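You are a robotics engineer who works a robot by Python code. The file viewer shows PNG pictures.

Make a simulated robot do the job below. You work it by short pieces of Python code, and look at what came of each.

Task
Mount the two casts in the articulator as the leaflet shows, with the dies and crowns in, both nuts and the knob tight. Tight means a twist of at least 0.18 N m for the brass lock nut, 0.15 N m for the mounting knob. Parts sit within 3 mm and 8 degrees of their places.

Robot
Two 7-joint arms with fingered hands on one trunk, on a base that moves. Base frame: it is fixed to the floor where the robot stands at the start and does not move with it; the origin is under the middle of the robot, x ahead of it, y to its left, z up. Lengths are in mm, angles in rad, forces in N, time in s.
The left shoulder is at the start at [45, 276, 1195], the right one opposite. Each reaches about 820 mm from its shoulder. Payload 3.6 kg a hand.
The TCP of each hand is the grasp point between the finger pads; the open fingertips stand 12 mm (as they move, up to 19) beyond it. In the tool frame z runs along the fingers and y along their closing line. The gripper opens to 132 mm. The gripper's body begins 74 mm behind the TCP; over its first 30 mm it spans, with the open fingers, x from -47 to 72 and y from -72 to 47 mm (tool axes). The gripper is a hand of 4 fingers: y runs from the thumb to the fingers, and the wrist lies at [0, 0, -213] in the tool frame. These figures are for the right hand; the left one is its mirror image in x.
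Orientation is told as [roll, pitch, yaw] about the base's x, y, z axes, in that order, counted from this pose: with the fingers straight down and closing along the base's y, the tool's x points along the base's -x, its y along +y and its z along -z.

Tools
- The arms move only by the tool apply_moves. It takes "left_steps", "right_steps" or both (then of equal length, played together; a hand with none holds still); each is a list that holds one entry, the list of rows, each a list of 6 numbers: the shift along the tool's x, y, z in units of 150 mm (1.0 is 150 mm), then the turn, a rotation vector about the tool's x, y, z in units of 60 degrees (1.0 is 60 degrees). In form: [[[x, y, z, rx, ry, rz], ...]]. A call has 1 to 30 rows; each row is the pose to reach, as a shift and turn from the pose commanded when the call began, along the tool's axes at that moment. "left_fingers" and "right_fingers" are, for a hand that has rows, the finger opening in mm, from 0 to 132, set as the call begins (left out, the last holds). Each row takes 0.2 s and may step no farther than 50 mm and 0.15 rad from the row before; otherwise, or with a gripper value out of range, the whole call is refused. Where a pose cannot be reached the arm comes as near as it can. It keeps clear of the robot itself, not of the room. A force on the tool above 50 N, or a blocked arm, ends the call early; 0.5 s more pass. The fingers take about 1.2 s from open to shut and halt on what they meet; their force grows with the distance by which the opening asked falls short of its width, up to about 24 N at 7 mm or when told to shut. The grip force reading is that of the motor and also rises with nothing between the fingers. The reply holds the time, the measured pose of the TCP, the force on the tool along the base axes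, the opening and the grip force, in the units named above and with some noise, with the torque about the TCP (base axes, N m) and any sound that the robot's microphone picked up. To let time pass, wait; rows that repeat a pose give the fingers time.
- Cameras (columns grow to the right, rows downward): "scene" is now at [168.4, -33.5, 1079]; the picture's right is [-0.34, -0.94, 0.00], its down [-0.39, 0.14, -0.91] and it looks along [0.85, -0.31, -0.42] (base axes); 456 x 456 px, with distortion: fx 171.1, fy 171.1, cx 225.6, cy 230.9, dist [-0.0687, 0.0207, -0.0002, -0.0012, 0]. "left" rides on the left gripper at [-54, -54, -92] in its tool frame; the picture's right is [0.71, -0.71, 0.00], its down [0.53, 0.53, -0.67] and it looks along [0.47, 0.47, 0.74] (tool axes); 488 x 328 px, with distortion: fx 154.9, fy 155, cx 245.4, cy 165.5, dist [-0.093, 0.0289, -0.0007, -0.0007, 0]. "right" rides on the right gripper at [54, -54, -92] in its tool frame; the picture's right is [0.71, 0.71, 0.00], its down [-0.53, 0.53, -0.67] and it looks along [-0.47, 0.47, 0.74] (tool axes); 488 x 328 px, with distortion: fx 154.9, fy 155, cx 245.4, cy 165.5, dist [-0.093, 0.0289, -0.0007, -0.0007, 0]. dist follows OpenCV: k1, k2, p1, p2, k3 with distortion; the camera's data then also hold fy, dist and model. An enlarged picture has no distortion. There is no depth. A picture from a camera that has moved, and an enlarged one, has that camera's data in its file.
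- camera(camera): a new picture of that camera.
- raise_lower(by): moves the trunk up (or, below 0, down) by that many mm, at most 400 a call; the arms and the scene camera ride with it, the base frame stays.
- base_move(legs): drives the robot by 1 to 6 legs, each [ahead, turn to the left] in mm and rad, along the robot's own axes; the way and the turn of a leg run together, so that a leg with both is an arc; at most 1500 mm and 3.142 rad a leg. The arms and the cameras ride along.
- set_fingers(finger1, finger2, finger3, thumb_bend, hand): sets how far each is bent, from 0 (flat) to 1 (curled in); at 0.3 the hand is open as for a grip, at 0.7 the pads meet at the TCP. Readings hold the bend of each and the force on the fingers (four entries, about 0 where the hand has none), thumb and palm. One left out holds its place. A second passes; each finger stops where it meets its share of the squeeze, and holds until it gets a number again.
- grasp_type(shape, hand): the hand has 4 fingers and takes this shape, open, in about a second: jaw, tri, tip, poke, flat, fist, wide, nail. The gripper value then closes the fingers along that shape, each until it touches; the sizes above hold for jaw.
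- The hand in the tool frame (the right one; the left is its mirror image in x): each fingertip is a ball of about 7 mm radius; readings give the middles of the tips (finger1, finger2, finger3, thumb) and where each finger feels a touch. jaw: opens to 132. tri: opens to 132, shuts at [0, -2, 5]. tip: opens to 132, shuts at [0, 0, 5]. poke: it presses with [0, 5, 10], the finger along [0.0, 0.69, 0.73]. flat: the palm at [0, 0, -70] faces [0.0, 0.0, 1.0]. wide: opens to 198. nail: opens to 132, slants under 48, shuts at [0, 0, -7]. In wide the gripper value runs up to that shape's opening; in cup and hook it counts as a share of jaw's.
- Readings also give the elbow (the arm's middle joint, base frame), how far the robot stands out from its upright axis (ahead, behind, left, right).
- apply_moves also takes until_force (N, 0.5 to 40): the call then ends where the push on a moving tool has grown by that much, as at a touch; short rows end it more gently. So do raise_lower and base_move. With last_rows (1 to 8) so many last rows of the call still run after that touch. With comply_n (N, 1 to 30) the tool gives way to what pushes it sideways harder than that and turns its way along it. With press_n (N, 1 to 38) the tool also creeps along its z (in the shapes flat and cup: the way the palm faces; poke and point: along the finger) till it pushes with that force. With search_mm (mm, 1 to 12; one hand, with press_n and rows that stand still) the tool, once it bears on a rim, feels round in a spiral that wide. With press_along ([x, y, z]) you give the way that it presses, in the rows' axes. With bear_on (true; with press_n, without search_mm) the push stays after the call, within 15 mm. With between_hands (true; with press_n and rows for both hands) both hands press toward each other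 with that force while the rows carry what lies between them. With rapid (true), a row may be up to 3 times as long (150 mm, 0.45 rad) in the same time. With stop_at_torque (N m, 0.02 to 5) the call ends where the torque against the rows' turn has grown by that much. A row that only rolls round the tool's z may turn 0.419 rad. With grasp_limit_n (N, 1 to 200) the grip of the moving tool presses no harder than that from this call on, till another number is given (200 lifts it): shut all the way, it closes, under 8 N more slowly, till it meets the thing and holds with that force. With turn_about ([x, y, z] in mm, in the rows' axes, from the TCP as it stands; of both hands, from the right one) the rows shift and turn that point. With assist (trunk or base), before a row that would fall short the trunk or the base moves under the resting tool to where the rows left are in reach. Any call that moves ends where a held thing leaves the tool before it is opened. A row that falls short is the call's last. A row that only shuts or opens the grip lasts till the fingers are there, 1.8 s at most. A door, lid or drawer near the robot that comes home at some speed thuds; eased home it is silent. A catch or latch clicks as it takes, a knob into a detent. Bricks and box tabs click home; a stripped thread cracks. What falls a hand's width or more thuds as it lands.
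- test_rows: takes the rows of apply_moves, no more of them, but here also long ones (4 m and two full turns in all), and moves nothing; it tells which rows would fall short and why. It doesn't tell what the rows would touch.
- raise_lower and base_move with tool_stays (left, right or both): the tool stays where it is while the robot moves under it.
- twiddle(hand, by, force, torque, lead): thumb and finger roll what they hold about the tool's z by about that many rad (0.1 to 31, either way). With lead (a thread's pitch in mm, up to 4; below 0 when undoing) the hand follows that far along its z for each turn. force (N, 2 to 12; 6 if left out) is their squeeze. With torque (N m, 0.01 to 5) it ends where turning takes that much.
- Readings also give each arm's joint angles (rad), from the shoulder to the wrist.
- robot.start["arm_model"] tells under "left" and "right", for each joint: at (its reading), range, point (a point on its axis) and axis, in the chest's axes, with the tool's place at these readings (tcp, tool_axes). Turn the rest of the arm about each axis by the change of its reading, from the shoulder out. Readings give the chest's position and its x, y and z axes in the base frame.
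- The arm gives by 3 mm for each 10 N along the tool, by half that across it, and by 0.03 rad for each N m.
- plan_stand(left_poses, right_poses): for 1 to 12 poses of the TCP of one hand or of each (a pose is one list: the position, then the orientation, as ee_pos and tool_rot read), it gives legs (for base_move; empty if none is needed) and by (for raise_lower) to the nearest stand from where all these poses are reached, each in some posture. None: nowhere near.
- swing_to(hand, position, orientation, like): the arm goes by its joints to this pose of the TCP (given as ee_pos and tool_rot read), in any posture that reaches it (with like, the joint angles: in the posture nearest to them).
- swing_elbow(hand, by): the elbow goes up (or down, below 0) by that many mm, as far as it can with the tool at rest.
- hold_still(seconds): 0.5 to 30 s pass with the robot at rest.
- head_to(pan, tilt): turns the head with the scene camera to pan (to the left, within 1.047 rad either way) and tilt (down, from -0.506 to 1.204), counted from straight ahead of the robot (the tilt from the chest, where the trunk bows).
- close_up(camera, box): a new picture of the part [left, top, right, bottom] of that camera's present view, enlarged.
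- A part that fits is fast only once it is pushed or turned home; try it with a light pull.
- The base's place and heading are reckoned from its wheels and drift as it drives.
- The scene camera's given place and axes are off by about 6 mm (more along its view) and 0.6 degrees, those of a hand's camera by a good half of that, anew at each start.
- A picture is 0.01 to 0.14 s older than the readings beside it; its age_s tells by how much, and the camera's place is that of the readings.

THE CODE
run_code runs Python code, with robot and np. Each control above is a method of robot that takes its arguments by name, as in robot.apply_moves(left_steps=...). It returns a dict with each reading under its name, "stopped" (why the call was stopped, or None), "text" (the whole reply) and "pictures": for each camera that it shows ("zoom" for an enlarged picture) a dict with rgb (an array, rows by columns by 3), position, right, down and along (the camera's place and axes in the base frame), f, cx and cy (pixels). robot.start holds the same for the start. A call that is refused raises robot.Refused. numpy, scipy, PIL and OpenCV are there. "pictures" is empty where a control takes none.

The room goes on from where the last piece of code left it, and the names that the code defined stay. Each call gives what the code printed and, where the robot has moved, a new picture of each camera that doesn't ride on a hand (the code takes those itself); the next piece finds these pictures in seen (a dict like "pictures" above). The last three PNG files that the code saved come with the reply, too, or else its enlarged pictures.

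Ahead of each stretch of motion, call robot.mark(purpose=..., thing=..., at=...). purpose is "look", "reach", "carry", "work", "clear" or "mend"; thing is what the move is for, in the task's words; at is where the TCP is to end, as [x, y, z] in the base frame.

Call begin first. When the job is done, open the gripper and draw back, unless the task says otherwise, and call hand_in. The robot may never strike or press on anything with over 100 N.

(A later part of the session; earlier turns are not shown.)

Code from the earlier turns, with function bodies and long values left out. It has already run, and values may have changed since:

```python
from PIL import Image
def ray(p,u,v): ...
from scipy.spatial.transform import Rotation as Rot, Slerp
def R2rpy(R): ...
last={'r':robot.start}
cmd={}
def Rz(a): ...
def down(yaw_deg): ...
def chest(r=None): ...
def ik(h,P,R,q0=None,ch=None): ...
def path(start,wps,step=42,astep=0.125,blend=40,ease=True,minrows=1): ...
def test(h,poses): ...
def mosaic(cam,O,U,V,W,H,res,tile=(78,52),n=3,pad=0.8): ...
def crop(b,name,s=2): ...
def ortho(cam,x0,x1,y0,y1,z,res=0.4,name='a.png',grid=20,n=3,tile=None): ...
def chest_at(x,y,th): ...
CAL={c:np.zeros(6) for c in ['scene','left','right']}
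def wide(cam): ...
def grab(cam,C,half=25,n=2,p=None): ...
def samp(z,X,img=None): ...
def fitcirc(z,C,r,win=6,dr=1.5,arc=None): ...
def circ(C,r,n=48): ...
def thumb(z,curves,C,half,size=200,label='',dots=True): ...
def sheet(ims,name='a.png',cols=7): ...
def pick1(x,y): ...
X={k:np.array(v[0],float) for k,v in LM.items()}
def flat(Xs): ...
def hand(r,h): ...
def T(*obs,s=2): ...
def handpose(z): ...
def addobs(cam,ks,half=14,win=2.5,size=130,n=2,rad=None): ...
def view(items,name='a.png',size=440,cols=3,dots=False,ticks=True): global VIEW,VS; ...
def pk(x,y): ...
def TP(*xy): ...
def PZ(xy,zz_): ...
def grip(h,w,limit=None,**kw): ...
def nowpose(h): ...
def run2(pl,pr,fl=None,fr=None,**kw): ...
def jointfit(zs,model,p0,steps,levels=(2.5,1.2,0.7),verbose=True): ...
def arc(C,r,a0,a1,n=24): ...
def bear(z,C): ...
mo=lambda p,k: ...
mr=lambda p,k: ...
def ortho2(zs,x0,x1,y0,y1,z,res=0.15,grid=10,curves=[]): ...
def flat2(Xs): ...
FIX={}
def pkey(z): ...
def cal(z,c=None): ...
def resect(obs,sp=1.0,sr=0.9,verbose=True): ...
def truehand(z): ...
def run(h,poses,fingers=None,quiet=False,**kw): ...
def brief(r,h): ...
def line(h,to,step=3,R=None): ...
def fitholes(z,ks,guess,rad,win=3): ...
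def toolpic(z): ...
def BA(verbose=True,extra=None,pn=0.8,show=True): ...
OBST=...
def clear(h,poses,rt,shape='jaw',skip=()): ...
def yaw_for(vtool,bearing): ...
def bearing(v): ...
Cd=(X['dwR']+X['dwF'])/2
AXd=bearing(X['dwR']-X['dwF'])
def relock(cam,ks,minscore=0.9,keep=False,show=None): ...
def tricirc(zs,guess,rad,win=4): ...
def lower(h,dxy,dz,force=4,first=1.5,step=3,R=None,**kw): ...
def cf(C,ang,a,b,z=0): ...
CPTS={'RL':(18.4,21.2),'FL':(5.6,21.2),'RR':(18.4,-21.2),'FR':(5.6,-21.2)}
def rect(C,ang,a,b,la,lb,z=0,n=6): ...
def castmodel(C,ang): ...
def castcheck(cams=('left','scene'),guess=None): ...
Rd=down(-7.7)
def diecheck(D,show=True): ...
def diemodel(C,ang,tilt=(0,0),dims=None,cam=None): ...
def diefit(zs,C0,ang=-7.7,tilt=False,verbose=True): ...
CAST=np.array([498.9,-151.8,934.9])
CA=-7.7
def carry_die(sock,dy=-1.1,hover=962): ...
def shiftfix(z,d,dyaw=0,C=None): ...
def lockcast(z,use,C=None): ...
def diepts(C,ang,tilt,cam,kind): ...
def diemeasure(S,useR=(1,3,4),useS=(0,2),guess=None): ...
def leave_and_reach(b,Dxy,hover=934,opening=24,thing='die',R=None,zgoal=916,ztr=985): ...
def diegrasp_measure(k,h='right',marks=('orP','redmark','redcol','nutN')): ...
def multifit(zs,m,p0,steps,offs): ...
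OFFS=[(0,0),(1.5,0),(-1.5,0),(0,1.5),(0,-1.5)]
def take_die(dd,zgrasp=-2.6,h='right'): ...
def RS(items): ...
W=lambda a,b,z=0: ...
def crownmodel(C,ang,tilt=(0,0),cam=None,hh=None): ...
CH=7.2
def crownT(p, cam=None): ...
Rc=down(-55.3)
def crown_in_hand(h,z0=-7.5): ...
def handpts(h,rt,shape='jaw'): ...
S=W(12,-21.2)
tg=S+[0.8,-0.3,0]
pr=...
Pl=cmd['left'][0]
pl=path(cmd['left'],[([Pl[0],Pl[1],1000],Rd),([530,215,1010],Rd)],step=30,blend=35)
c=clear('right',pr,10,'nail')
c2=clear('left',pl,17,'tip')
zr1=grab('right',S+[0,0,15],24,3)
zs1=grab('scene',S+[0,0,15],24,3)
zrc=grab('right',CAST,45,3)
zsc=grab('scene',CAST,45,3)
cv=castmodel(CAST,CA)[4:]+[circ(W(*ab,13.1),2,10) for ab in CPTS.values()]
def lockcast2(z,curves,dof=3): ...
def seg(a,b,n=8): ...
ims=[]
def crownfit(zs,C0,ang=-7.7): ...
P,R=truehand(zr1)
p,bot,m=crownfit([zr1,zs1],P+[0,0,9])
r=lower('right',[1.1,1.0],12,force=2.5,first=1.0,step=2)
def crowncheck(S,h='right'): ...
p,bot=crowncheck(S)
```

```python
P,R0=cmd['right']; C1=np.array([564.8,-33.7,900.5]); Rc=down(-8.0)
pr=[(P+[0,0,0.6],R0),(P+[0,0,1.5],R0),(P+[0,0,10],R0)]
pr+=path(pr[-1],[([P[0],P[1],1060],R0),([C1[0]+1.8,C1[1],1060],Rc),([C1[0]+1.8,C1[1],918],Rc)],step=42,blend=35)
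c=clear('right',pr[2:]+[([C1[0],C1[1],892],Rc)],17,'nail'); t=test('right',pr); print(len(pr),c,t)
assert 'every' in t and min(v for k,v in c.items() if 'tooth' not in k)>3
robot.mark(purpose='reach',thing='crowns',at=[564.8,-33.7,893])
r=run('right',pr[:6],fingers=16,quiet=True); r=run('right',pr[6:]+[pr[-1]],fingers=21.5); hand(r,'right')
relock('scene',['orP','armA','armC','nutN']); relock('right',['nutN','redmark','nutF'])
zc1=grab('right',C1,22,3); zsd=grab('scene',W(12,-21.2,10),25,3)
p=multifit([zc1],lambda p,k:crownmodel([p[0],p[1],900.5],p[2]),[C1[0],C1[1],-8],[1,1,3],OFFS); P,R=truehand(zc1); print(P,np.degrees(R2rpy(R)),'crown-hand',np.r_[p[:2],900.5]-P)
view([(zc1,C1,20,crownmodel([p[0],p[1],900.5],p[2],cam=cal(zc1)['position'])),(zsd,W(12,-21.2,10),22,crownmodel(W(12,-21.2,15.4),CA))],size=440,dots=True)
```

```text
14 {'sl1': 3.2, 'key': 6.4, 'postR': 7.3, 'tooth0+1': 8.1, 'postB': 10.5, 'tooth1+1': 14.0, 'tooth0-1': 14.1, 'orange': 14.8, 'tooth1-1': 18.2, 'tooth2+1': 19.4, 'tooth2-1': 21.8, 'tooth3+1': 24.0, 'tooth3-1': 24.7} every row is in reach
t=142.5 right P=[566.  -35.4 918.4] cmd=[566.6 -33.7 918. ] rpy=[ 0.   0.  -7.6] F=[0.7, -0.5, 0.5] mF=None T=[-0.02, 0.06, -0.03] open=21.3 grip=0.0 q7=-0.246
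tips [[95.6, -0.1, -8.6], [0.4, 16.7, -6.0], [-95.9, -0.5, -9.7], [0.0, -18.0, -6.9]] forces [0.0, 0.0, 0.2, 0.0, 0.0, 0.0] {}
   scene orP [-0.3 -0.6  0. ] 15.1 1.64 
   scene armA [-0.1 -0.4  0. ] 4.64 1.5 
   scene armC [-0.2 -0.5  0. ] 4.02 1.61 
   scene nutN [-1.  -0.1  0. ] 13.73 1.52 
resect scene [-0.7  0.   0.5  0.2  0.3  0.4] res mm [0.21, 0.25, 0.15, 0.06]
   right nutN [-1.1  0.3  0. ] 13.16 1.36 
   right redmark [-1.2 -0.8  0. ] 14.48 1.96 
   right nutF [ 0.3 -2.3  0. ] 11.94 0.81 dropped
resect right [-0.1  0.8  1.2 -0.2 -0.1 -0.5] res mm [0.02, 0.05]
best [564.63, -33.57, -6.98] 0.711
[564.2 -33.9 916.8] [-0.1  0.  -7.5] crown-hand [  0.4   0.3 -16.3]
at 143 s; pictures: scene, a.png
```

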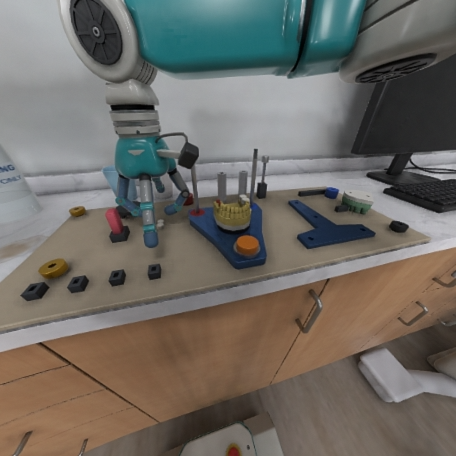

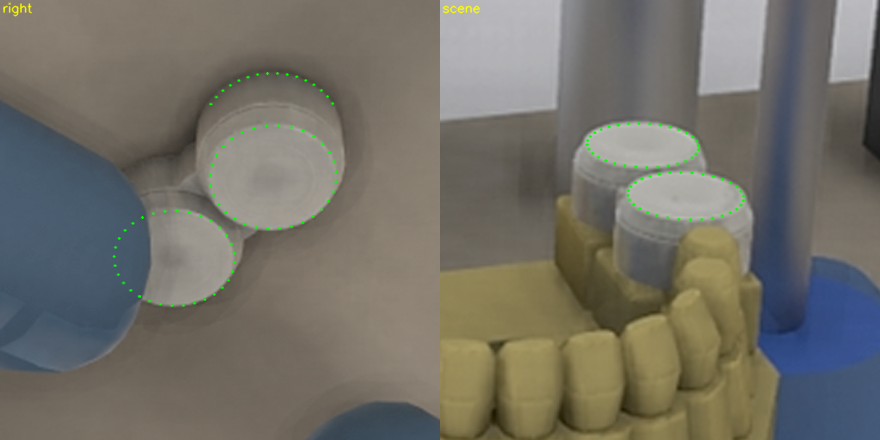

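```python
Rc=down(-7.6); G=cmd['right'][0]+[0.4,0.3,0]
r=run('right',[([G[0],G[1],z],Rc) for z in (914,909,904,900,897,894,891,889)],until_force=2); hand(r,'right')
assert cmd['right'][0][2]<896
r=grip('right',0,5,press_n=3)
assert 7<r['right_opening']<11 and r['right_touch'][1] and r['right_touch'][3]
robot.mark(purpose='carry',thing='crowns',at=[513.6,-132.4,943])
P=cmd['right'][0]; S=W(12,21.2); tg=S+[2.0,0.3,0]
r=run('right',[(P+[0,0,z],Rc) for z in (6,14,22)]); hand(r,'right')
assert 7<r['right_opening']<11 and min(r['right_finger forces'][1],r['right_finger forces'][4])>2.5 and max(r['right_touch'][1][2],r['right_touch'][3][2])<-1
pr=path(cmd['right'],[([P[0],P[1],1052],Rc),([tg[0],tg[1],1052],Rd),([tg[0],tg[1],955],Rd)],step=30,blend=25)
c=clear('right',pr,10,'nail'); t=test('right',pr); print(len(pr),c,t)
assert min(v for k,v in c.items() if 'tooth' not in k)>3 and 'every' in t
r=run('right',pr+[pr[-1]]); hand(r,'right')
relock('scene',['orP','armA','armC','nutN','redcol'])
zr1=grab('right',S+[0,0,15],24,3); zs1=grab('scene',S+[0,0,15],24,3); zrc=grab('right',CAST,40,3)
cv=castmodel(CAST,CA)[4:]+crownmodel(W(12,-21.2,15.4),CA)
view([(zr1,S+[0,0,15],22),(zs1,S+[0,0,15],22,[circ(W(*ab,8.3),3.1,16) for ab in CPTS.values()]),(zrc,CAST,40,cv)],size=480,dots=True)
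```

```text
t=144.7 right P=[565.  -32.9 894.3] cmd=[567.  -33.4 892.9] rpy=[ 0.   0.  -7.6] F=[0.6, 0.0, 0.8] mF=None T=[0.03, -0.02, -0.01] open=21.4 grip=0.1 q7=-0.257
   stopped in row 8 (right hand): the force on the tool changed by as much as was asked; the commanded pose now lies on the row's line, as far along as the tool got
tips [[95.6, -0.1, -8.6], [0.4, 16.7, -6.0], [-95.9, -0.5, -9.7], [0.0, -18.0, -6.9]] forces [0.0, 0.9, 0.0, 0.1, 0.1, 0.1] {'right_touch': [None, [0.0, 17.0, 0.0], None, None]}
t=145.8 right P=[564.8 -33.3 894.1] cmd=[567.  -33.4 892.7] rpy=[ 0.   0.  -7.6] F=[1.1, 0.4, 2.1] mF=None T=[0.0, -0.02, 0.01] open=8.8 grip=5.0 q7=-0.255
tips [[94.0, 0.2, -7.2], [-0.5, 10.9, -7.1], [-93.7, -0.5, -8.1], [0.7, -10.6, -7.4]] forces [0.0, 5.4, 0.0, 0.0, 4.7, 0.0] {'right_touch': [None, [1.9, 6.8, -2.2], None, [2.8, -6.8, -1.8]]}
t=146.9 right P=[563.1 -32.3 914.5] cmd=[567.  -33.4 914.7] rpy=[ 0.1  0.1 -7. ] F=[0.5, 0.4, -0.7] mF=None T=[0.0, 0.01, -0.01] open=7.1 grip=5.3 q7=-0.257
tips [[86.3, 0.1, -1.1], [-0.5, 10.9, -7.1], [-82.4, 0.0, 0.6], [0.3, -9.4, -7.3]] forces [0.1, 4.0, 0.1, 0.0, 4.4, 0.0] {'right_touch': [None, [3.1, 6.9, -0.9], None, [2.5, -5.8, -2.4]]}
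Traceback (most recent call last):
  File "code100", line 10, in <module>
    assert 7<r['right_opening']<11 and min(r['right_finger forces'][1],r['right_finger forces'][4])>2.5 and max(r['right_touch'][1][2],r['right_touch'][3][2])<-1
           ^^^^^^^^^^^^^^^^^^^^^^^^^^^^^^^^^^^^^^^^^^^^^^^^^^^^^^^^^^^^^^^^^^^^^^^^^^^^^^^^^^^^^^^^^^^^^^^^^^^^^^^^^^^^^^^^^^^^^^^^^^^^^^^^^^^^^^^^^^^^^^^^^^^^^^
AssertionError
at 147 s; pictures: scene
```

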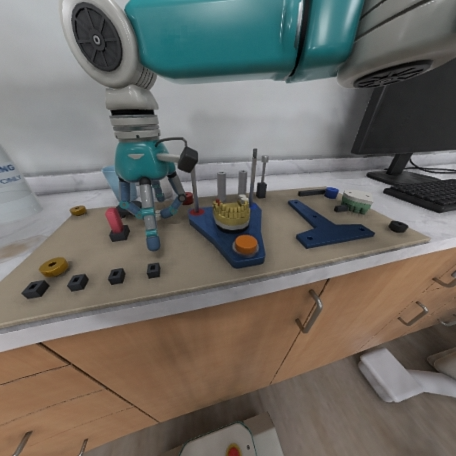

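```python
relock('scene',['orP','armA','armC','nutN']); relock('right',['nutN','redmark'])
Ph,Rh=nowpose('right'); zr1=grab('right',Ph+[0,0,6],20,3); zs1=grab('scene',Ph+[0,0,6],20,3)
P,R=truehand(zr1); p,bot,m=crownfit([zr1,zs1],P+[0,0,8]); print('hand',P,'in hand',R.T@(p[:3]-P))
view([(zr1,Ph+[0,0,5],18,m(p,0)),(zs1,Ph+[0,0,5],18,m(p,1))],size=520,dots=True)
```

```text
scene orP [1.7 0.3 0. ] 15.1 1.63 
   scene armA [1.1 0.5 0. ] 4.64 1.58 
   scene armC [0.7 0.1 0. ] 4.01 1.61 
   scene nutN [2.2 0.5 0. ] 13.74 1.5 
resect scene [ 1.4  0.6 -0.7 -0.1 -0.7 -0.6] res mm [0.22, 0.21, 0.24, 0.04]
   right nutN [-3.4 -2.1  0. ] 13.89 0.72 dropped
   right redmark [3.2 0.2 0. ] 14.74 1.92 
resect right [ 0.7 -2.4 -0.2  0.4  0.2  0.3] res mm [0.06]
best [563.57, -32.85, 920.22, -9.28] 0.705
fit [563.55, -33.08, 920.12, -8.46, 1.48, -1.32] 0.699
hand [562.3 -32.6 912.2] in hand [-1.3 -0.3 -7.9]
at 147 s; pictures: a.png
```

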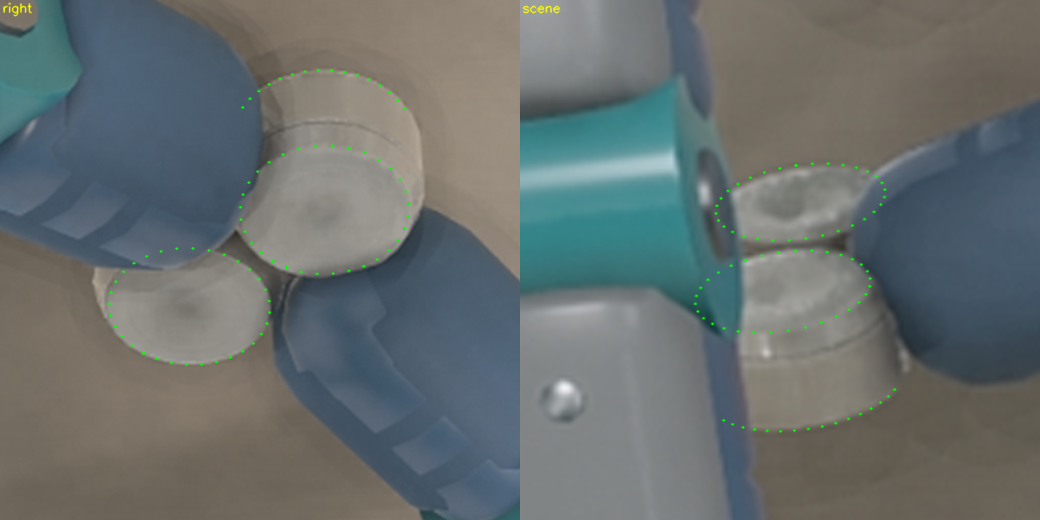

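```python
P=cmd['right'][0]; tg=S+[0.7,0.6,0]; R2=down(-7.2)
pr=path(cmd['right'],[([P[0],P[1],1052],Rc),([tg[0],tg[1],1052],R2),([tg[0],tg[1],956],R2)],step=30,blend=25)
c=clear('right',pr,10,'nail'); t=test('right',pr); print(len(pr),c,t)
assert min(v for k,v in c.items() if 'tooth' not in k)>3 and 'every' in t
r=run('right',pr+[pr[-1]]); hand(r,'right'); print(r['chest position'],r['robot x, y, heading'])
relock('scene',['orP','armA','armC','nutN','redcol'])
zr1=grab('right',S+[0,0,15],24,3); zs1=grab('scene',S+[0,0,15],24,3); zrc=grab('right',CAST,40,3)
cv=castmodel(CAST,CA)[4:]+crownmodel(W(12,-21.2,15.4),CA)
view([(zr1,S+[0,0,15],22),(zs1,S+[0,0,15],22,[circ(W(*ab,8.3),3.1,16) for ab in CPTS.values()]),(zrc,CAST,40,cv)],size=480,dots=True)
```

```text
13 {'tooth0+1': 12.3, 'postR': 13.9, 'key': 14.4, 'tooth0-1': 16.5, 'tooth1+1': 17.1, 'sl1': 18.9, 'tooth1-1': 20.0, 'tooth2+1': 21.6, 'tooth2-1': 23.4} every row is in reach
t=149.9 right P=[ 512.1 -132.4  954.8] cmd=[ 514.3 -131.8  956. ] rpy=[ 0.1  0.1 -7. ] F=[0.1, 0.2, -1.0] mF=None T=[-0.03, 0.01, 0.02] open=7.2 grip=5.3 q7=-0.14
tips [[78.9, -0.3, 1.9], [-0.5, 10.9, -7.1], [-78.9, 0.6, 1.9], [0.3, -9.4, -7.3]] forces [0.0, 4.2, 0.0, 0.0, 4.4, 0.0] {'right_touch': [None, [2.6, 5.2, -2.1], None, [3.9, -6.5, -2.5]]}
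[117.5, -4.4, 1172.2] [112.4, -4.2, -0.132]
   scene orP [1.5 0.4 0. ] 15.1 1.63 
   scene armA [1.  0.6 0. ] 4.64 1.54 
   scene armC [0.5 0.3 0. ] 4.03 1.62 
   scene nutN [1.9 0.3 0. ] 13.75 1.49 
   scene redcol [ 1.4 -0.1  0. ] 14.99 1.63 
resect scene [ 1.4  0.6 -0.8 -0.  -0.7 -0.5] res mm [0.21, 0.19, 0.24, 0.04, 0.03]
at 150 s; pictures: scene, a.png
```

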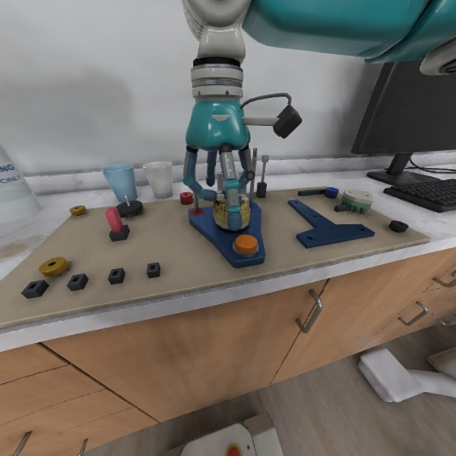

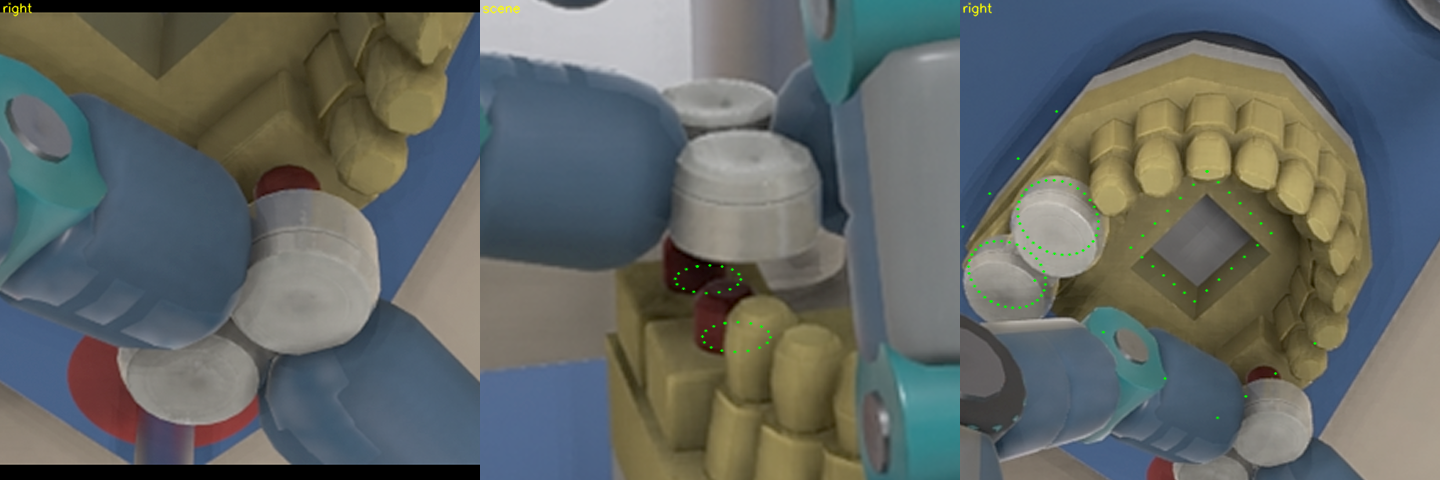

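```python
RS([(W(9.3,7.3),(1196,320)),(W(-9.3,7.3),(1271,252)),(W(9.3,-7.3),(1130,267)),(W(-9.3,-7.3),(1209,193)),(W(9.3,7.3),(157,79))])
P,R=truehand(zr1); p,bot,m=crownfit([zr1,zs1],P+[1.2,-0.3,8]); print('hand',P,'bottom-S',bot-S,'yaw',p[3]-CA)
b0=bear(zr1,W(5.6,21.2)); st=jointfit([zr1],lambda p,k:[arc([p[0],p[1],CAST[2]+8.3],3.1,b0-60,b0+60)],W(5.6,21.9)[:2],[.5,.5]); print('FL stump off',st-W(5.6,21.2)[:2])
view([(zr1,S+[0,0,18],20,m(p,0)+[circ([*st,CAST[2]+8.3],3.1,16)]),(zs1,S+[0,0,18],20,m(p,1)+[circ([*st,CAST[2]+8.3],3.1,16)]),(zrc,CAST,32,cv)],size=460,dots=True)
```

```text
resect right [-0.2 -3.3  0.2  0.3  0.1 -0. ] res mm [0.2, 0.2, 0.18, 0.27, 0.19]
best [511.39, -133.53, 961.3, -8.0] 0.87
fit [511.3, -133.54, 961.26, -8.47, -0.19, -0.88] 0.843
hand [ 511.  -132.6  951.8] bottom-S [-2.2 -1.2 19.2] yaw -0.7674866449449409
fit [507.29, -131.9] 1.075
FL stump off [ 0.  -0.4]
at 150 s; pictures: a.png
```

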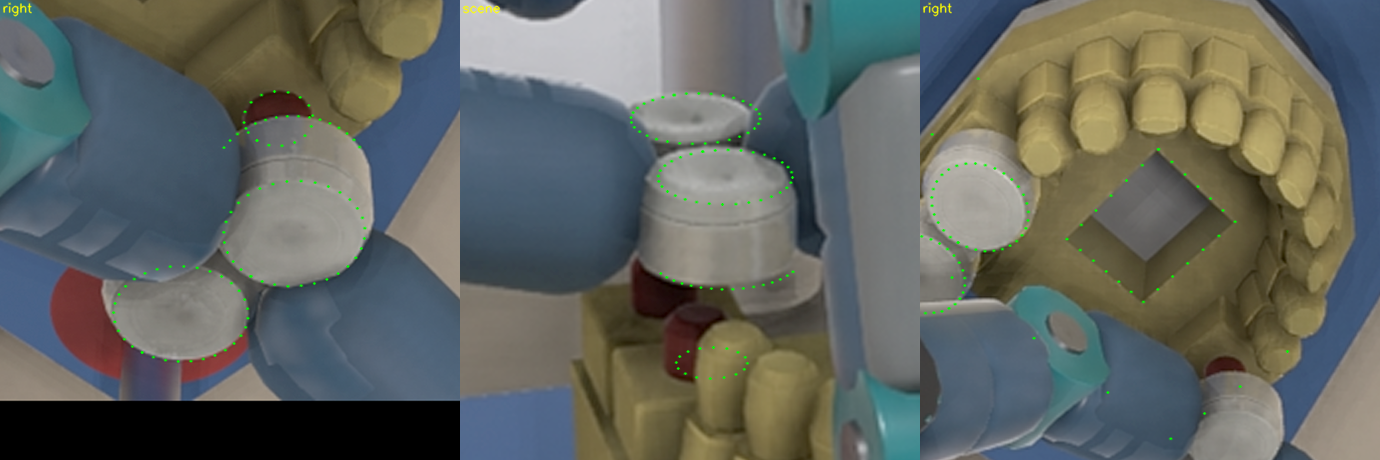

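```python
RS([(np.r_[st,CAST[2]+13.4],(698,314))]*3)
p,bot,m=crownfit([zr1,zs1],P+[1.2,-0.3,8]); T_=np.r_[st,CAST[2]]+cf([0,0,0],CA,6.4,0); print('bottom-target',bot-T_,'yaw',p[3]-CA)
view([(zr1,S+[0,0,18],20,m(p,0)+[circ([*st,CAST[2]+8.3],3.1,16)]),(zs1,S+[0,0,18],20,m(p,1)+[circ([*st,CAST[2]+8.3],3.1,16),circ(cf([*st,CAST[2]+8.3],CA,12.8,0),3.1,16)])],size=460,dots=True)
```

```text
resect scene [ 1.4 -0.   0.1  0.   0.3  0.1] res mm [0.0, 0.0, 0.0]
best [510.84, -133.98, 961.94, -8.33] 0.971
fit [510.85, -133.96, 961.92, -8.56, -0.23, -0.32] 0.939
bottom-target [-2.7 -1.2 19.8] yaw -0.8603621661656442
at 150 s; pictures: a.png
```

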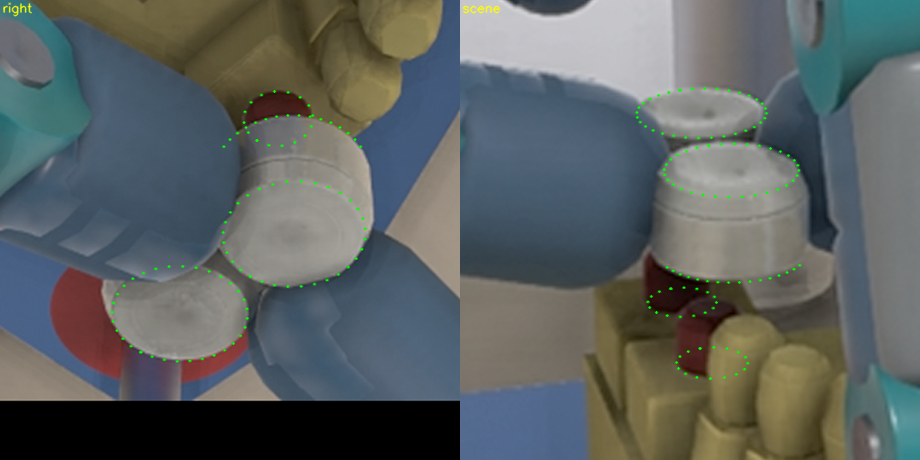

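```python
P=cmd['right'][0]; R2=down(-6.3)
r=run('right',[(P+[2.7,1.4,-0.5],R2),(P+[2.7,1.4,-2],R2)]+[(P+[2.7,1.4,-z],R2) for z in (4,6,8,10,12,14,16)],until_force=2.5); hand(r,'right'); print(P[2]-cmd['right'][0][2])
relock('scene',['orP','armA','armC','nutN','redcol'])
zr1=grab('right',S+[0,0,12],24,3); zs1=grab('scene',S+[0,0,12],24,3)
view([(zr1,S+[0,0,12],22),(zs1,S+[0,0,12],22,crownmodel(W(12,22,15.4),CA))],size=460,dots=True)
```

```text
t=152.3 right P=[ 515.3 -129.1  942.4] cmd=[ 517.  -130.4  942.3] rpy=[ 0.   0.1 -6.1] F=[0.6, -0.7, 3.1] mF=None T=[0.0, 0.01, 0.01] open=7.5 grip=4.8 q7=-0.168
   stopped in row 9 (right hand): the force on the tool changed by as much as was asked; the commanded pose now lies on the row's line, as far along as the tool got
tips [[78.9, -0.3, 1.9], [-0.5, 10.9, -7.1], [-78.9, 0.6, 1.9], [0.3, -9.4, -7.3]] forces [0.0, 5.3, 0.0, 0.1, 6.1, 0.0] {'right_touch': [None, [2.9, 6.2, -1.5], None, [3.8, -5.0, -2.1]]}
13.721549903405958
   scene orP [1.6 0.4 0. ] 15.11 1.59 
   scene armA [1.1 0.5 0. ] 4.63 1.54 
   scene armC [0.5 0.2 0. ] 4.04 1.63 
   scene nutN [2.  0.4 0. ] 13.75 1.49 
   scene redcol [1.3 0.1 0. ] 14.81 1.03 
resect scene [ 1.4  0.7 -0.8  0.1 -0.7 -0.4] res mm [0.19, 0.22, 0.38, 0.05, 0.17]
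at 152 s; pictures: scene, a.png
```

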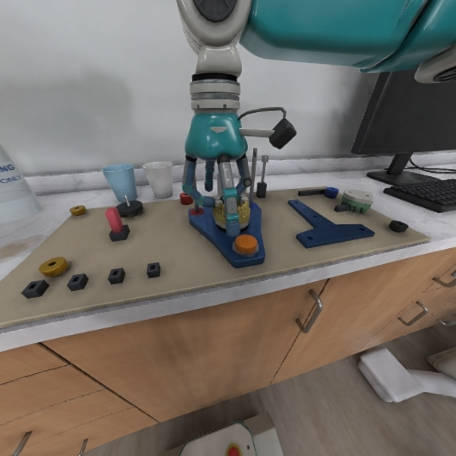

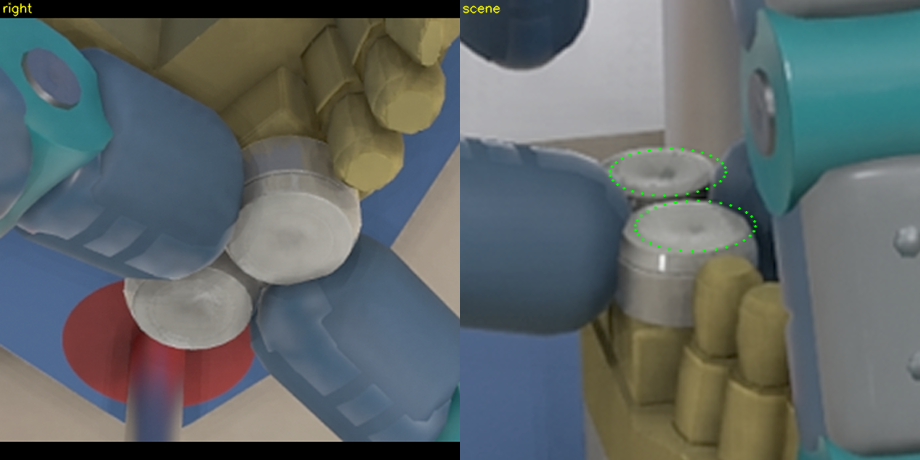

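```python
P,R0=cmd['right']
robot.mark(purpose='clear',thing='crowns',at=[484,-449,985])
pr=[(P+[0,0,0.6],R0),(P+[0,0,2],R0),(P+[0,0,10],R0)]
UC=(X['uc1']+X['uc2'])/2; UA=bearing(X['uc1']-X['uc2']); Ru=down(UA-90); print(UC,UA)
pr+=path(pr[-1],[([P[0],P[1],1058],R0),([500,-270,1058],down(-20)),([UC[0],UC[1],990],Ru)],step=44,blend=35)
c=clear('right',pr[2:],13,'nail'); t=test('right',pr); print(len(pr),c,t)
assert 'every' in t and min(v for k,v in c.items() if 'tooth' not in k)>3
r=run('right',pr,fingers=12.5)
robot.mark(purpose='reach',thing='pink bite key',at=[553,33,940])
r=robot.grasp_type(shape='jaw',hand='left'); last['r']=r
K=np.array([553.2,33,945.])
pl=path(cmd['left'],[([K[0],K[1],1000],Rd),([K[0],K[1],968],Rd)],step=28,blend=30); c=clear('left',pl,60); print(len(pl),c)
r=run('left',pl+[pl[-1]],fingers=32); hand(r,'left')
relock('scene',['orP','armA','armC','nutN','redcol']); relock('left',['nutN','redmark'])
zk=[grab('left',K-[0,0,15],32,3),grab('scene',K-[0,0,15],32,3)]; zsd=grab('scene',W(5,0,8),38,3)
view([(zk[0],K-[0,0,15],32),(zk[1],K-[0,0,15],32),(zsd,W(5,0,8),36,crownmodel(W(12,21.2,15.4),CA)+crownmodel(W(12,-21.2,15.4),CA))],size=480,dots=True)
```

```text
[ 484.4 -448.6  927.2] 35.57835642638861
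15 {'postR': 8.4, 'tooth0+1': 11.4, 'tooth0-1': 12.8, 'orange': 15.2, 'tooth1+1': 16.9, 'tooth1-1': 17.6, 'sl1': 20.5, 'tooth2+1': 21.9, 'tooth2-1': 21.9} every row is in reach
t=156.1 right P=[ 484.5 -448.6  990.9] cmd=[ 484.4 -448.6  990. ] rpy=[  0.    0.1 -54.3] F=[0.4, -1.1, -0.4] mF=None T=[-0.04, 0.01, -0.03] open=12.0 grip=0.1 q7=-0.056
10 {}
t=159.7 left P=[554.1  31.6 965.7] cmd=[553.2  33.  968. ] rpy=[-0.1  0.  -7.7] F=[0.8, 0.5, 0.0] mF=None T=[-0.01, -0.02, 0.02] open=32.0 grip=0.1 q7=-0.211
tips [[-20.7, -0.1, 5.2], [-0.3, 20.4, 4.9], [20.6, -0.4, 5.1], [-0.3, -23.1, 4.4]] forces [0.1, 0.0, 0.0, 0.1, 0.0, 0.0] {}
   scene orP [1.5 0.3 0. ] 15.08 1.66 
   scene armA [1.  0.6 0. ] 4.65 1.58 
   scene armC [0.6 0.2 0. ] 4.01 1.6 
   scene nutN [2.  0.4 0. ] 13.74 1.5 
   scene redcol [ 1.3 -0.2  0. ] 14.99 1.64 
resect scene [ 1.3  0.7 -0.8  0.1 -0.6 -0.5] res mm [0.17, 0.23, 0.19, 0.03, 0.08]
   left nutN [ 4.1 -0.1  0. ] 13.76 1.4 
resect left [ 2.3  1.1 -0.1 -0.7  1.1 -0.1] res mm [0.07]
at 160 s; pictures: scene, a.png
```

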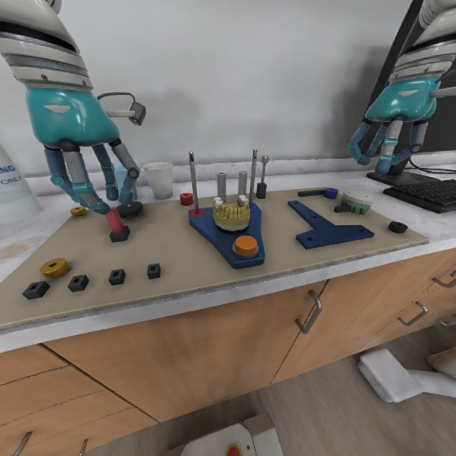

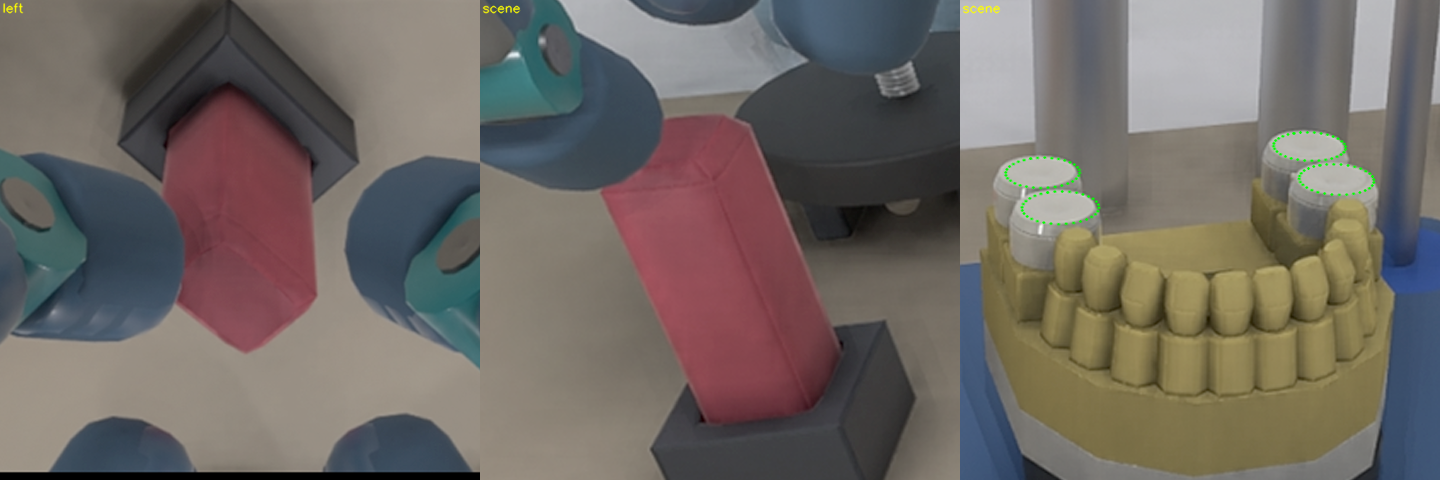

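```python
def remap_world(d,th,C):
    global CAST,CA,AXd,Cd,Rd,UC,UA
    f=lambda P:np.r_[C+Rz(th)[:2,:2]@(np.array(P[:2])-C)+d,P[2:]]
    for k in X:
        if not k.startswith('t_'): X[k]=f(X[k])
    for k in OBST: OBST[k]=tuple(f(np.array(OBST[k])))
    CAST=f(CAST); Cd=f(Cd); UC=f(UC); CA+=np.degrees(th); AXd+=np.degrees(th); UA+=np.degrees(th); Rd=down(CA); FIX.clear()
remap_world(np.array([1.8,0.8]),-0.005,np.array([433,-142.])); CAL['scene']=CAL['scene']+np.array([-0.65,0,0.55,0.2,0.2,0.4])
X['orP']=X['orP']+[-0.1,-0.3,0]
relock('scene',['orP','armA','armC','nutN','redcol']); relock('left',['nutN'])
rr_,e1=TP((222,212),(750,128)); fr_,e2=TP((316,296),(712,178)); fl_,e3=TP((246,352),(603,192)); print(rr_,fr_,fl_,e1,e2,e3)
Kc=(rr_+fl_)/2; P,R=truehand(zk[0]); print('centre',Kc,np.linalg.norm(rr_-fr_),np.linalg.norm(fr_-fl_),bearing(rr_-fr_),bearing(fl_-fr_),'hand',P,Kc-P)
print('holder',TP((229,27),(885,321)),TP((358,161),(840,427)))
```

```text
scene orP [0.3 0.3 0. ] 15.08 1.66 
   scene armA [-0.   0.4  0. ] 4.64 1.59 
   scene armC [-0.4  0.4  0. ] 4.01 1.62 
   scene nutN [-0.1  0.1  0. ] 13.72 1.5 
   scene redcol [0.3 0.2 0. ] 14.97 1.65 
resect scene [ 0.5 -0.2  0.  -0.1 -0.2 -0.1] res mm [0.22, 0.1, 0.22, 0.09, 0.09]
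   left nutN [ 1.1 -0.7  0. ] 13.76 1.41 
resect left [ 0.3  0.5 -0.1 -0.3  0.2 -0. ] res mm [0.02]
[563.7  26.4 941.6] [547.7  28.5 942.5] [549.3  41.  942.2] [0.3, 0.3] [0.3, 0.3] [0.3, 0.3]
centre [556.5  33.7 941.9] 16.156149614843002 12.59524618967065 -7.544741851112247 82.71805968369517 hand [554.   32.2 965.6] [  2.5   1.5 -23.7]
holder (array([568.6,  20.2, 906.6]), [0.8, 0.8]) (array([541.5,  24.3, 906.6]), [0.3, 0.3])
at 160 s; pictures: 1460_zoom.png, 1462_zoom.png, 1463_zoom.png
```

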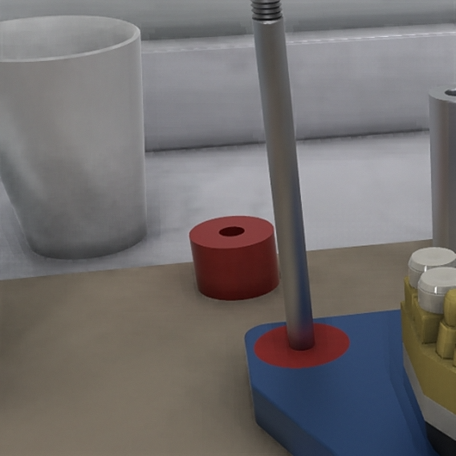

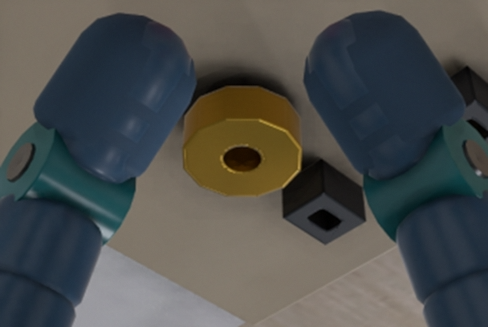

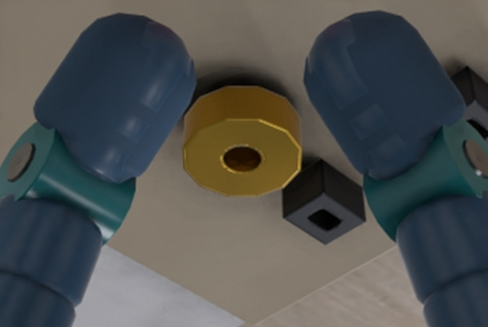

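```python
G=cmd['left'][0]+[2.5,1.5,-24.6]
r=run('left',[(G+[0,0,19],Rd),(G+[0,0,9],Rd),(G+[0,0,2],Rd),(G,Rd)]); assert max(r['left_finger forces'])<1
r=grip('left',0,8)
t=np.array(r['left_touch'],float); offk=np.array([(t[0,0]+t[2,0])/2,(t[1,1]+t[3,1])/2,0]); print(offk)
tg=CAST-Rd@offk+[-1.5,1.8,0]
pp=[(G+[0,0,7],Rd),(G+[0,0,20],Rd)]; pp+=path(pp[-1],[([G[0],G[1],1025],Rd),([495,-40,1025],Rd),([tg[0]-8,tg[1]+10,1025],Rd),([tg[0],tg[1],1015],Rd),([tg[0],tg[1],991],Rd)],step=34,blend=25)
c=clear('left',pp,13); t=test('left',pp); print(len(pp),c,t)
assert min(v for k,v in c.items() if k!='key')>5 and 'every' in t
robot.mark(purpose='carry',thing='pink bite key',at=[float(CAST[0]),float(CAST[1]),971])
r=run('left',pp+[pp[-1]]); hand(r,'left')
relock('scene',['orP','armA','armC','nutN','redcol'])
Ck=CAST+[0,0,28]; zk=[grab('left',Ck,40,3),grab('scene',Ck,40,3)]
cv=castmodel(CAST,CA)[4:]+crownmodel(W(12,21.2,15.4),CA)+crownmodel(W(12,-21.2,15.4),CA)
view([(z,Ck,40,cv) for z in zk],size=640,dots=True)
```

```text
t=160.8 left P=[556.2  32.3 941.2] cmd=[555.7  34.5 943.4] rpy=[-0.2  0.  -8. ] F=[-1.0, 0.8, 0.6] mF=None T=[-0.02, 0.0, 0.05] open=31.6 grip=0.1 q7=-0.232
t=162.3 left P=[556.2  32.5 941.3] cmd=[555.7  34.5 943.4] rpy=[-0.2  0.  -8. ] F=[-0.6, 0.8, 0.0] mF=[0.01, -0.17, 0.27] T=[-0.02, 0.02, 0.04] open=9.5 grip=7.7 q7=-0.232
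tips [[-12.7, 0.3, 6.0], [0.7, 11.8, 5.3], [13.1, 0.4, 4.8], [0.1, -10.9, 5.2]] forces [7.2, 5.6, 7.1, 0.0, 7.1, 0.0] {'left_touch': [[-9.3, 0.0, 7.2], [-0.4, 7.0, 4.4], [8.5, -0.4, 4.9], [-0.4, -5.9, 4.9]]}
[-0.4  0.5  0. ]
13 {'key': -4.3} every row is in reach
Traceback (most recent call last):
  File "code108", line 9, in <module>
    assert min(v for k,v in c.items() if k!='key')>5 and 'every' in t
           ~~~^^^^^^^^^^^^^^^^^^^^^^^^^^^^^^^^^^^^
ValueError: min() iterable argument is empty
at 162 s; pictures: scene
```

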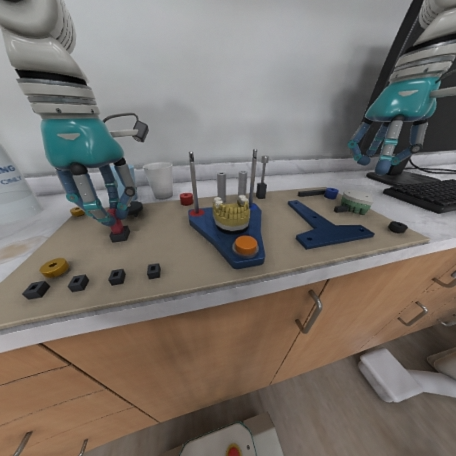

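```python
del OBST['key']
robot.mark(purpose='carry',thing='pink bite key',at=[float(CAST[0]),float(CAST[1]),971])
r=run('left',pp+[pp[-1]]); hand(r,'left')
relock('scene',['orP','armA','armC','nutN','redcol'])
Ck=CAST+[0,0,28]; zk=[grab('left',Ck,40,3),grab('scene',Ck,40,3)]
cv=castmodel(CAST,CA)[4:]+crownmodel(W(12,21.2,15.4),CA)+crownmodel(W(12,-21.2,15.4),CA)
view([(z,Ck,40,cv) for z in zk],size=640,dots=True)
```

```text
t=165.6 left P=[ 500.9 -151.2  990.6] cmd=[ 498.7 -150.   991. ] rpy=[-0.2  0.  -8. ] F=[-0.3, 0.3, -0.4] mF=None T=[-0.01, 0.03, -0.03] open=9.8 grip=8.4 q7=-0.108
tips [[-12.7, 0.3, 6.0], [0.1, 10.7, 4.9], [13.1, 0.4, 4.8], [0.1, -10.9, 5.2]] forces [8.2, 7.2, 8.3, 0.0, 8.5, 0.0] {'left_touch': [[-8.8, -0.1, 5.9], [-0.1, 7.7, 5.2], [8.4, 0.0, 4.5], [-0.1, -5.7, 4.9]]}
   scene orP [0.2 0.3 0. ] 15.06 1.66 
   scene armA [-0.   0.5  0. ] 4.66 1.59 
   scene armC [-0.3  0.4  0. ] 4.01 1.61 
   scene nutN [-0.2  0.   0. ] 13.7 1.46 
   scene redcol [0.2 0.2 0. ] 15.0 1.64 
resect scene [ 0.5 -0.3  0.  -0.2 -0.2 -0. ] res mm [0.22, 0.09, 0.21, 0.09, 0.09]
at 166 s; pictures: scene, a.png
```

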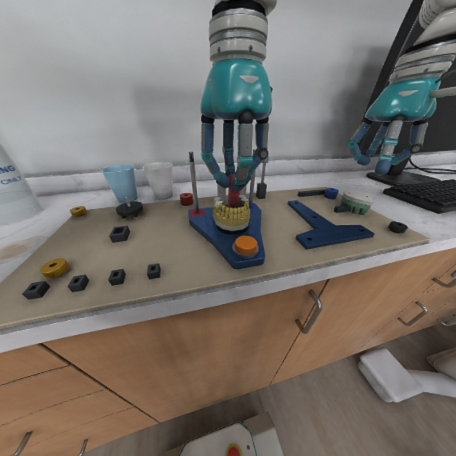

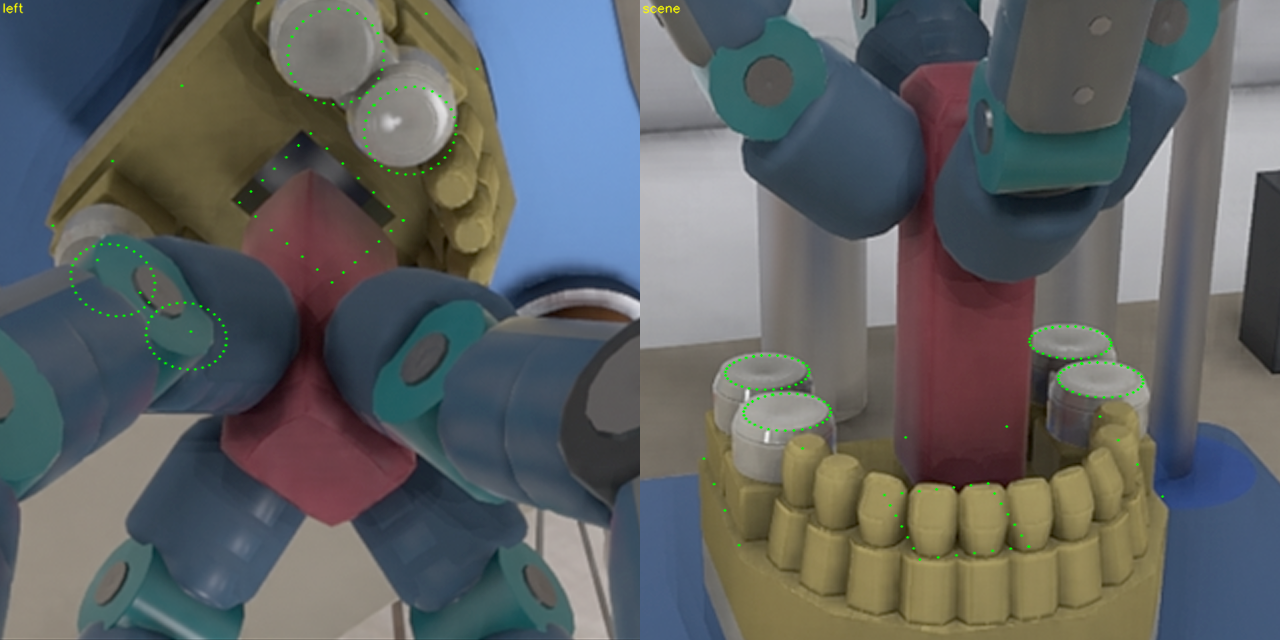

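```python
RS([(W(9.3,-7.3),(302,129)),(W(9.3,7.3),(231,199)),(W(-9.3,-7.3),(397,218)),(W(18.4,-21.2,15.4),(327,50)),(W(5.6,-21.2,15.4),(401,118))])
P,R=truehand(zk[0]); print('hand',P-CAST)
# vertical edges: intersect the two views' planes
def vline(xy):
    z,u,v=pk(*xy); o,d=ray(cal(z),u,v); return o,d
def cross2(a,b):
    (o1,d1),(o2,d2)=vline(a),vline(b); t=np.linalg.solve(np.c_[d1[:2],-d2[:2]],(o2-o1)[:2]); Q=o1+d1*t[0]; return Rz(-np.radians(CA))@(Q-CAST),(o2+d2*t[1])[2]-CAST[2]
print('rear-left',cross2((243,230),(896,440))); print('front-right',cross2((397,245),(1026,440)))
print('top rear-left',cross2((221,440),(900,90)),'top front-left',cross2((332,524),(931,110)))
print('rear-right low',Rz(-np.radians(CA))@(PZ((310,169),P[2]-45)-CAST),P[2]-45-CAST[2])
```

```text
resect left [ 1.   0.4  2.1  0.7 -0.1  0.3] res mm [0.13, 0.08, 0.26, 0.08, 0.96]
hand [-1.7  0.6 52. ]
rear-left (array([7.3, 6.2, 7.8]), np.float64(8.871943906678666))
front-right (array([-10.6,  -5.9,   4.7]), np.float64(15.840470189505027))
top rear-left (array([ 7. ,  6.2, 52.5]), np.float64(54.96987941013526)) top front-left (array([-10.6,   7.2,  51.7]), np.float64(57.92189813162565))
rear-right low [ 6.8 -6.3  7. ] 7.0406992650599705
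at 166 s; pictures: none, as the robot has not moved
```

```python
r=lower('left',[1.7,-0.3],21,force=5,first=1.0,step=2.5)
relock('scene',['orP','armA','armC','nutN','redcol'])
zk=[grab('left',Ck,40,3),grab('scene',Ck,40,3)]; print(nowpose('left')[0]-CAST)
view([(z,Ck-[0,0,8],36,cv) for z in zk],size=480,dots=True)
```

```text
t=168.2 left P=[ 500.7 -151.8  972.3] cmd=[ 500.4 -150.3  971.2] rpy=[-0.2  0.  -8. ] F=[-0.4, 0.4, 2.4] mF=None T=[-0.01, 0.01, -0.02] open=9.2 grip=7.5 q7=-0.113
   stopped in row 9 (left hand): the force on the tool changed by as much as was asked; the commanded pose now lies on the row's line, as far along as the tool got
went down 19.8
tips [[-12.7, 0.3, 6.0], [0.1, 10.7, 4.9], [13.1, 0.4, 4.8], [0.1, -10.9, 5.2]] forces [9.3, 7.4, 8.5, 0.0, 8.2, 0.0] {'left_touch': [[-8.6, -0.5, 5.4], [-0.3, 7.0, 5.3], [9.1, 0.3, 5.1], [0.2, -5.5, 4.8]]}
   scene orP [0.4 0.2 0. ] 15.08 1.65 
   scene armA [0.2 0.3 0. ] 4.65 1.6 
   scene armC [-0.1  0.2  0. ] 3.97 1.6 
   scene nutN [-0.1  0.1  0. ] 13.71 1.46 
   scene redcol [0.3 0.1 0. ] 15.03 1.65 
resect scene [ 0.5 -0.1 -0.  -0.1 -0.2  0. ] res mm [0.17, 0.17, 0.19, 0.1, 0.08]
[ 0.5 -1.5 35.2]
at 168 s; pictures: scene, a.png
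```

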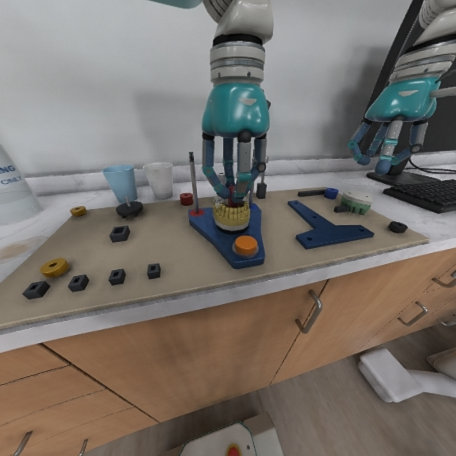

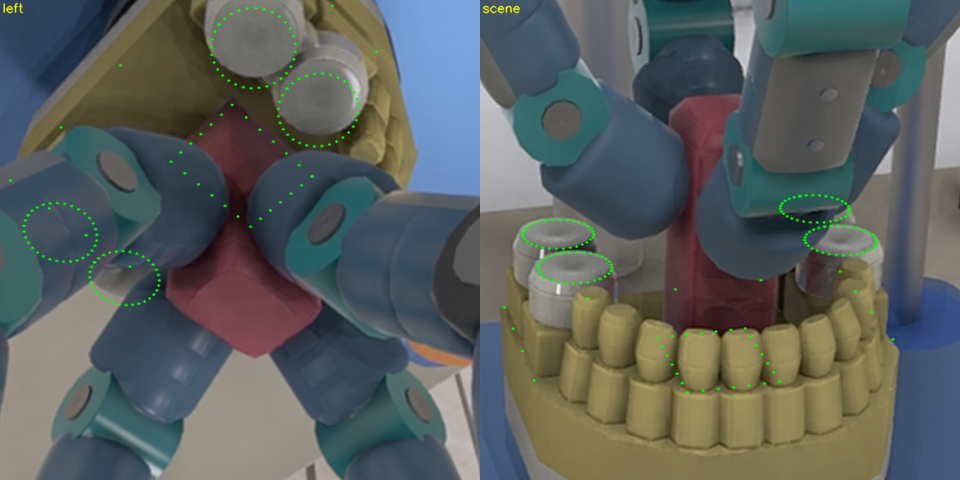

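```python
robot.mark(purpose='clear',thing='pink bite key',at=[500,-150,1010])
P=cmd['left'][0]; r=run('left',[(P+[0,0,z],Rd) for z in (0.5,1.5,8,25,40)],fingers=34)
robot.mark(purpose='reach',thing='upper cast',at=[float(UC[0]),float(UC[1]),924])
r=robot.grasp_type(shape='jaw',hand='right'); last['r']=r
relock('scene',['orP','armA','armC','nutN','redcol']); relock('right',['uc1','uc2','bluecol'])
Ck=CAST+[0,0,22]; zk=[grab('left',Ck,40,3),grab('scene',Ck,40,3)]
view([(z,Ck,36,cv) for z in zk],size=600,dots=True)
zu=[grab('right',UC-[0,0,10],48,3),grab('scene',UC-[0,0,15],45,3)]
Image.fromarray(np.hstack([thumb(cal(z),[],UC-[0,0,12],48,500) for z in zu])).save('b.png')
```

```text
t=170.4 left P=[ 502.3 -151.5 1011.3] cmd=[ 500.4 -150.3 1011.2] rpy=[-0.2  0.  -8. ] F=[-0.1, -0.7, 0.5] mF=None T=[-0.03, 0.0, -0.04] open=32.9 grip=0.0 q7=-0.115
   scene orP [0.4 0.2 0. ] 15.08 1.66 
   scene armA [0.  0.4 0. ] 4.65 1.57 
   scene armC [-0.3  0.3  0. ] 3.97 1.61 
   scene nutN [-0.   0.1  0. ] 13.7 1.46 
   scene redcol [0.1 0.1 0. ] 15.02 1.61 
resect scene [ 0.5 -0.1  0.  -0.1 -0.2 -0. ] res mm [0.23, 0.12, 0.19, 0.1, 0.07]
   right uc1 [-0.1  1.   0. ] 3.02 2.34 
   right uc2 [-0.  1.  0.] 3.02 2.42 
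   right bluecol [-0.1  0.9  0. ] 15.03 1.48 
resect right [-0.8  0.1 -0.  -0.1 -0.2 -0.2] res mm [0.09, 0.04, 0.07]
at 171 s; pictures: scene, a.png, b.png
```

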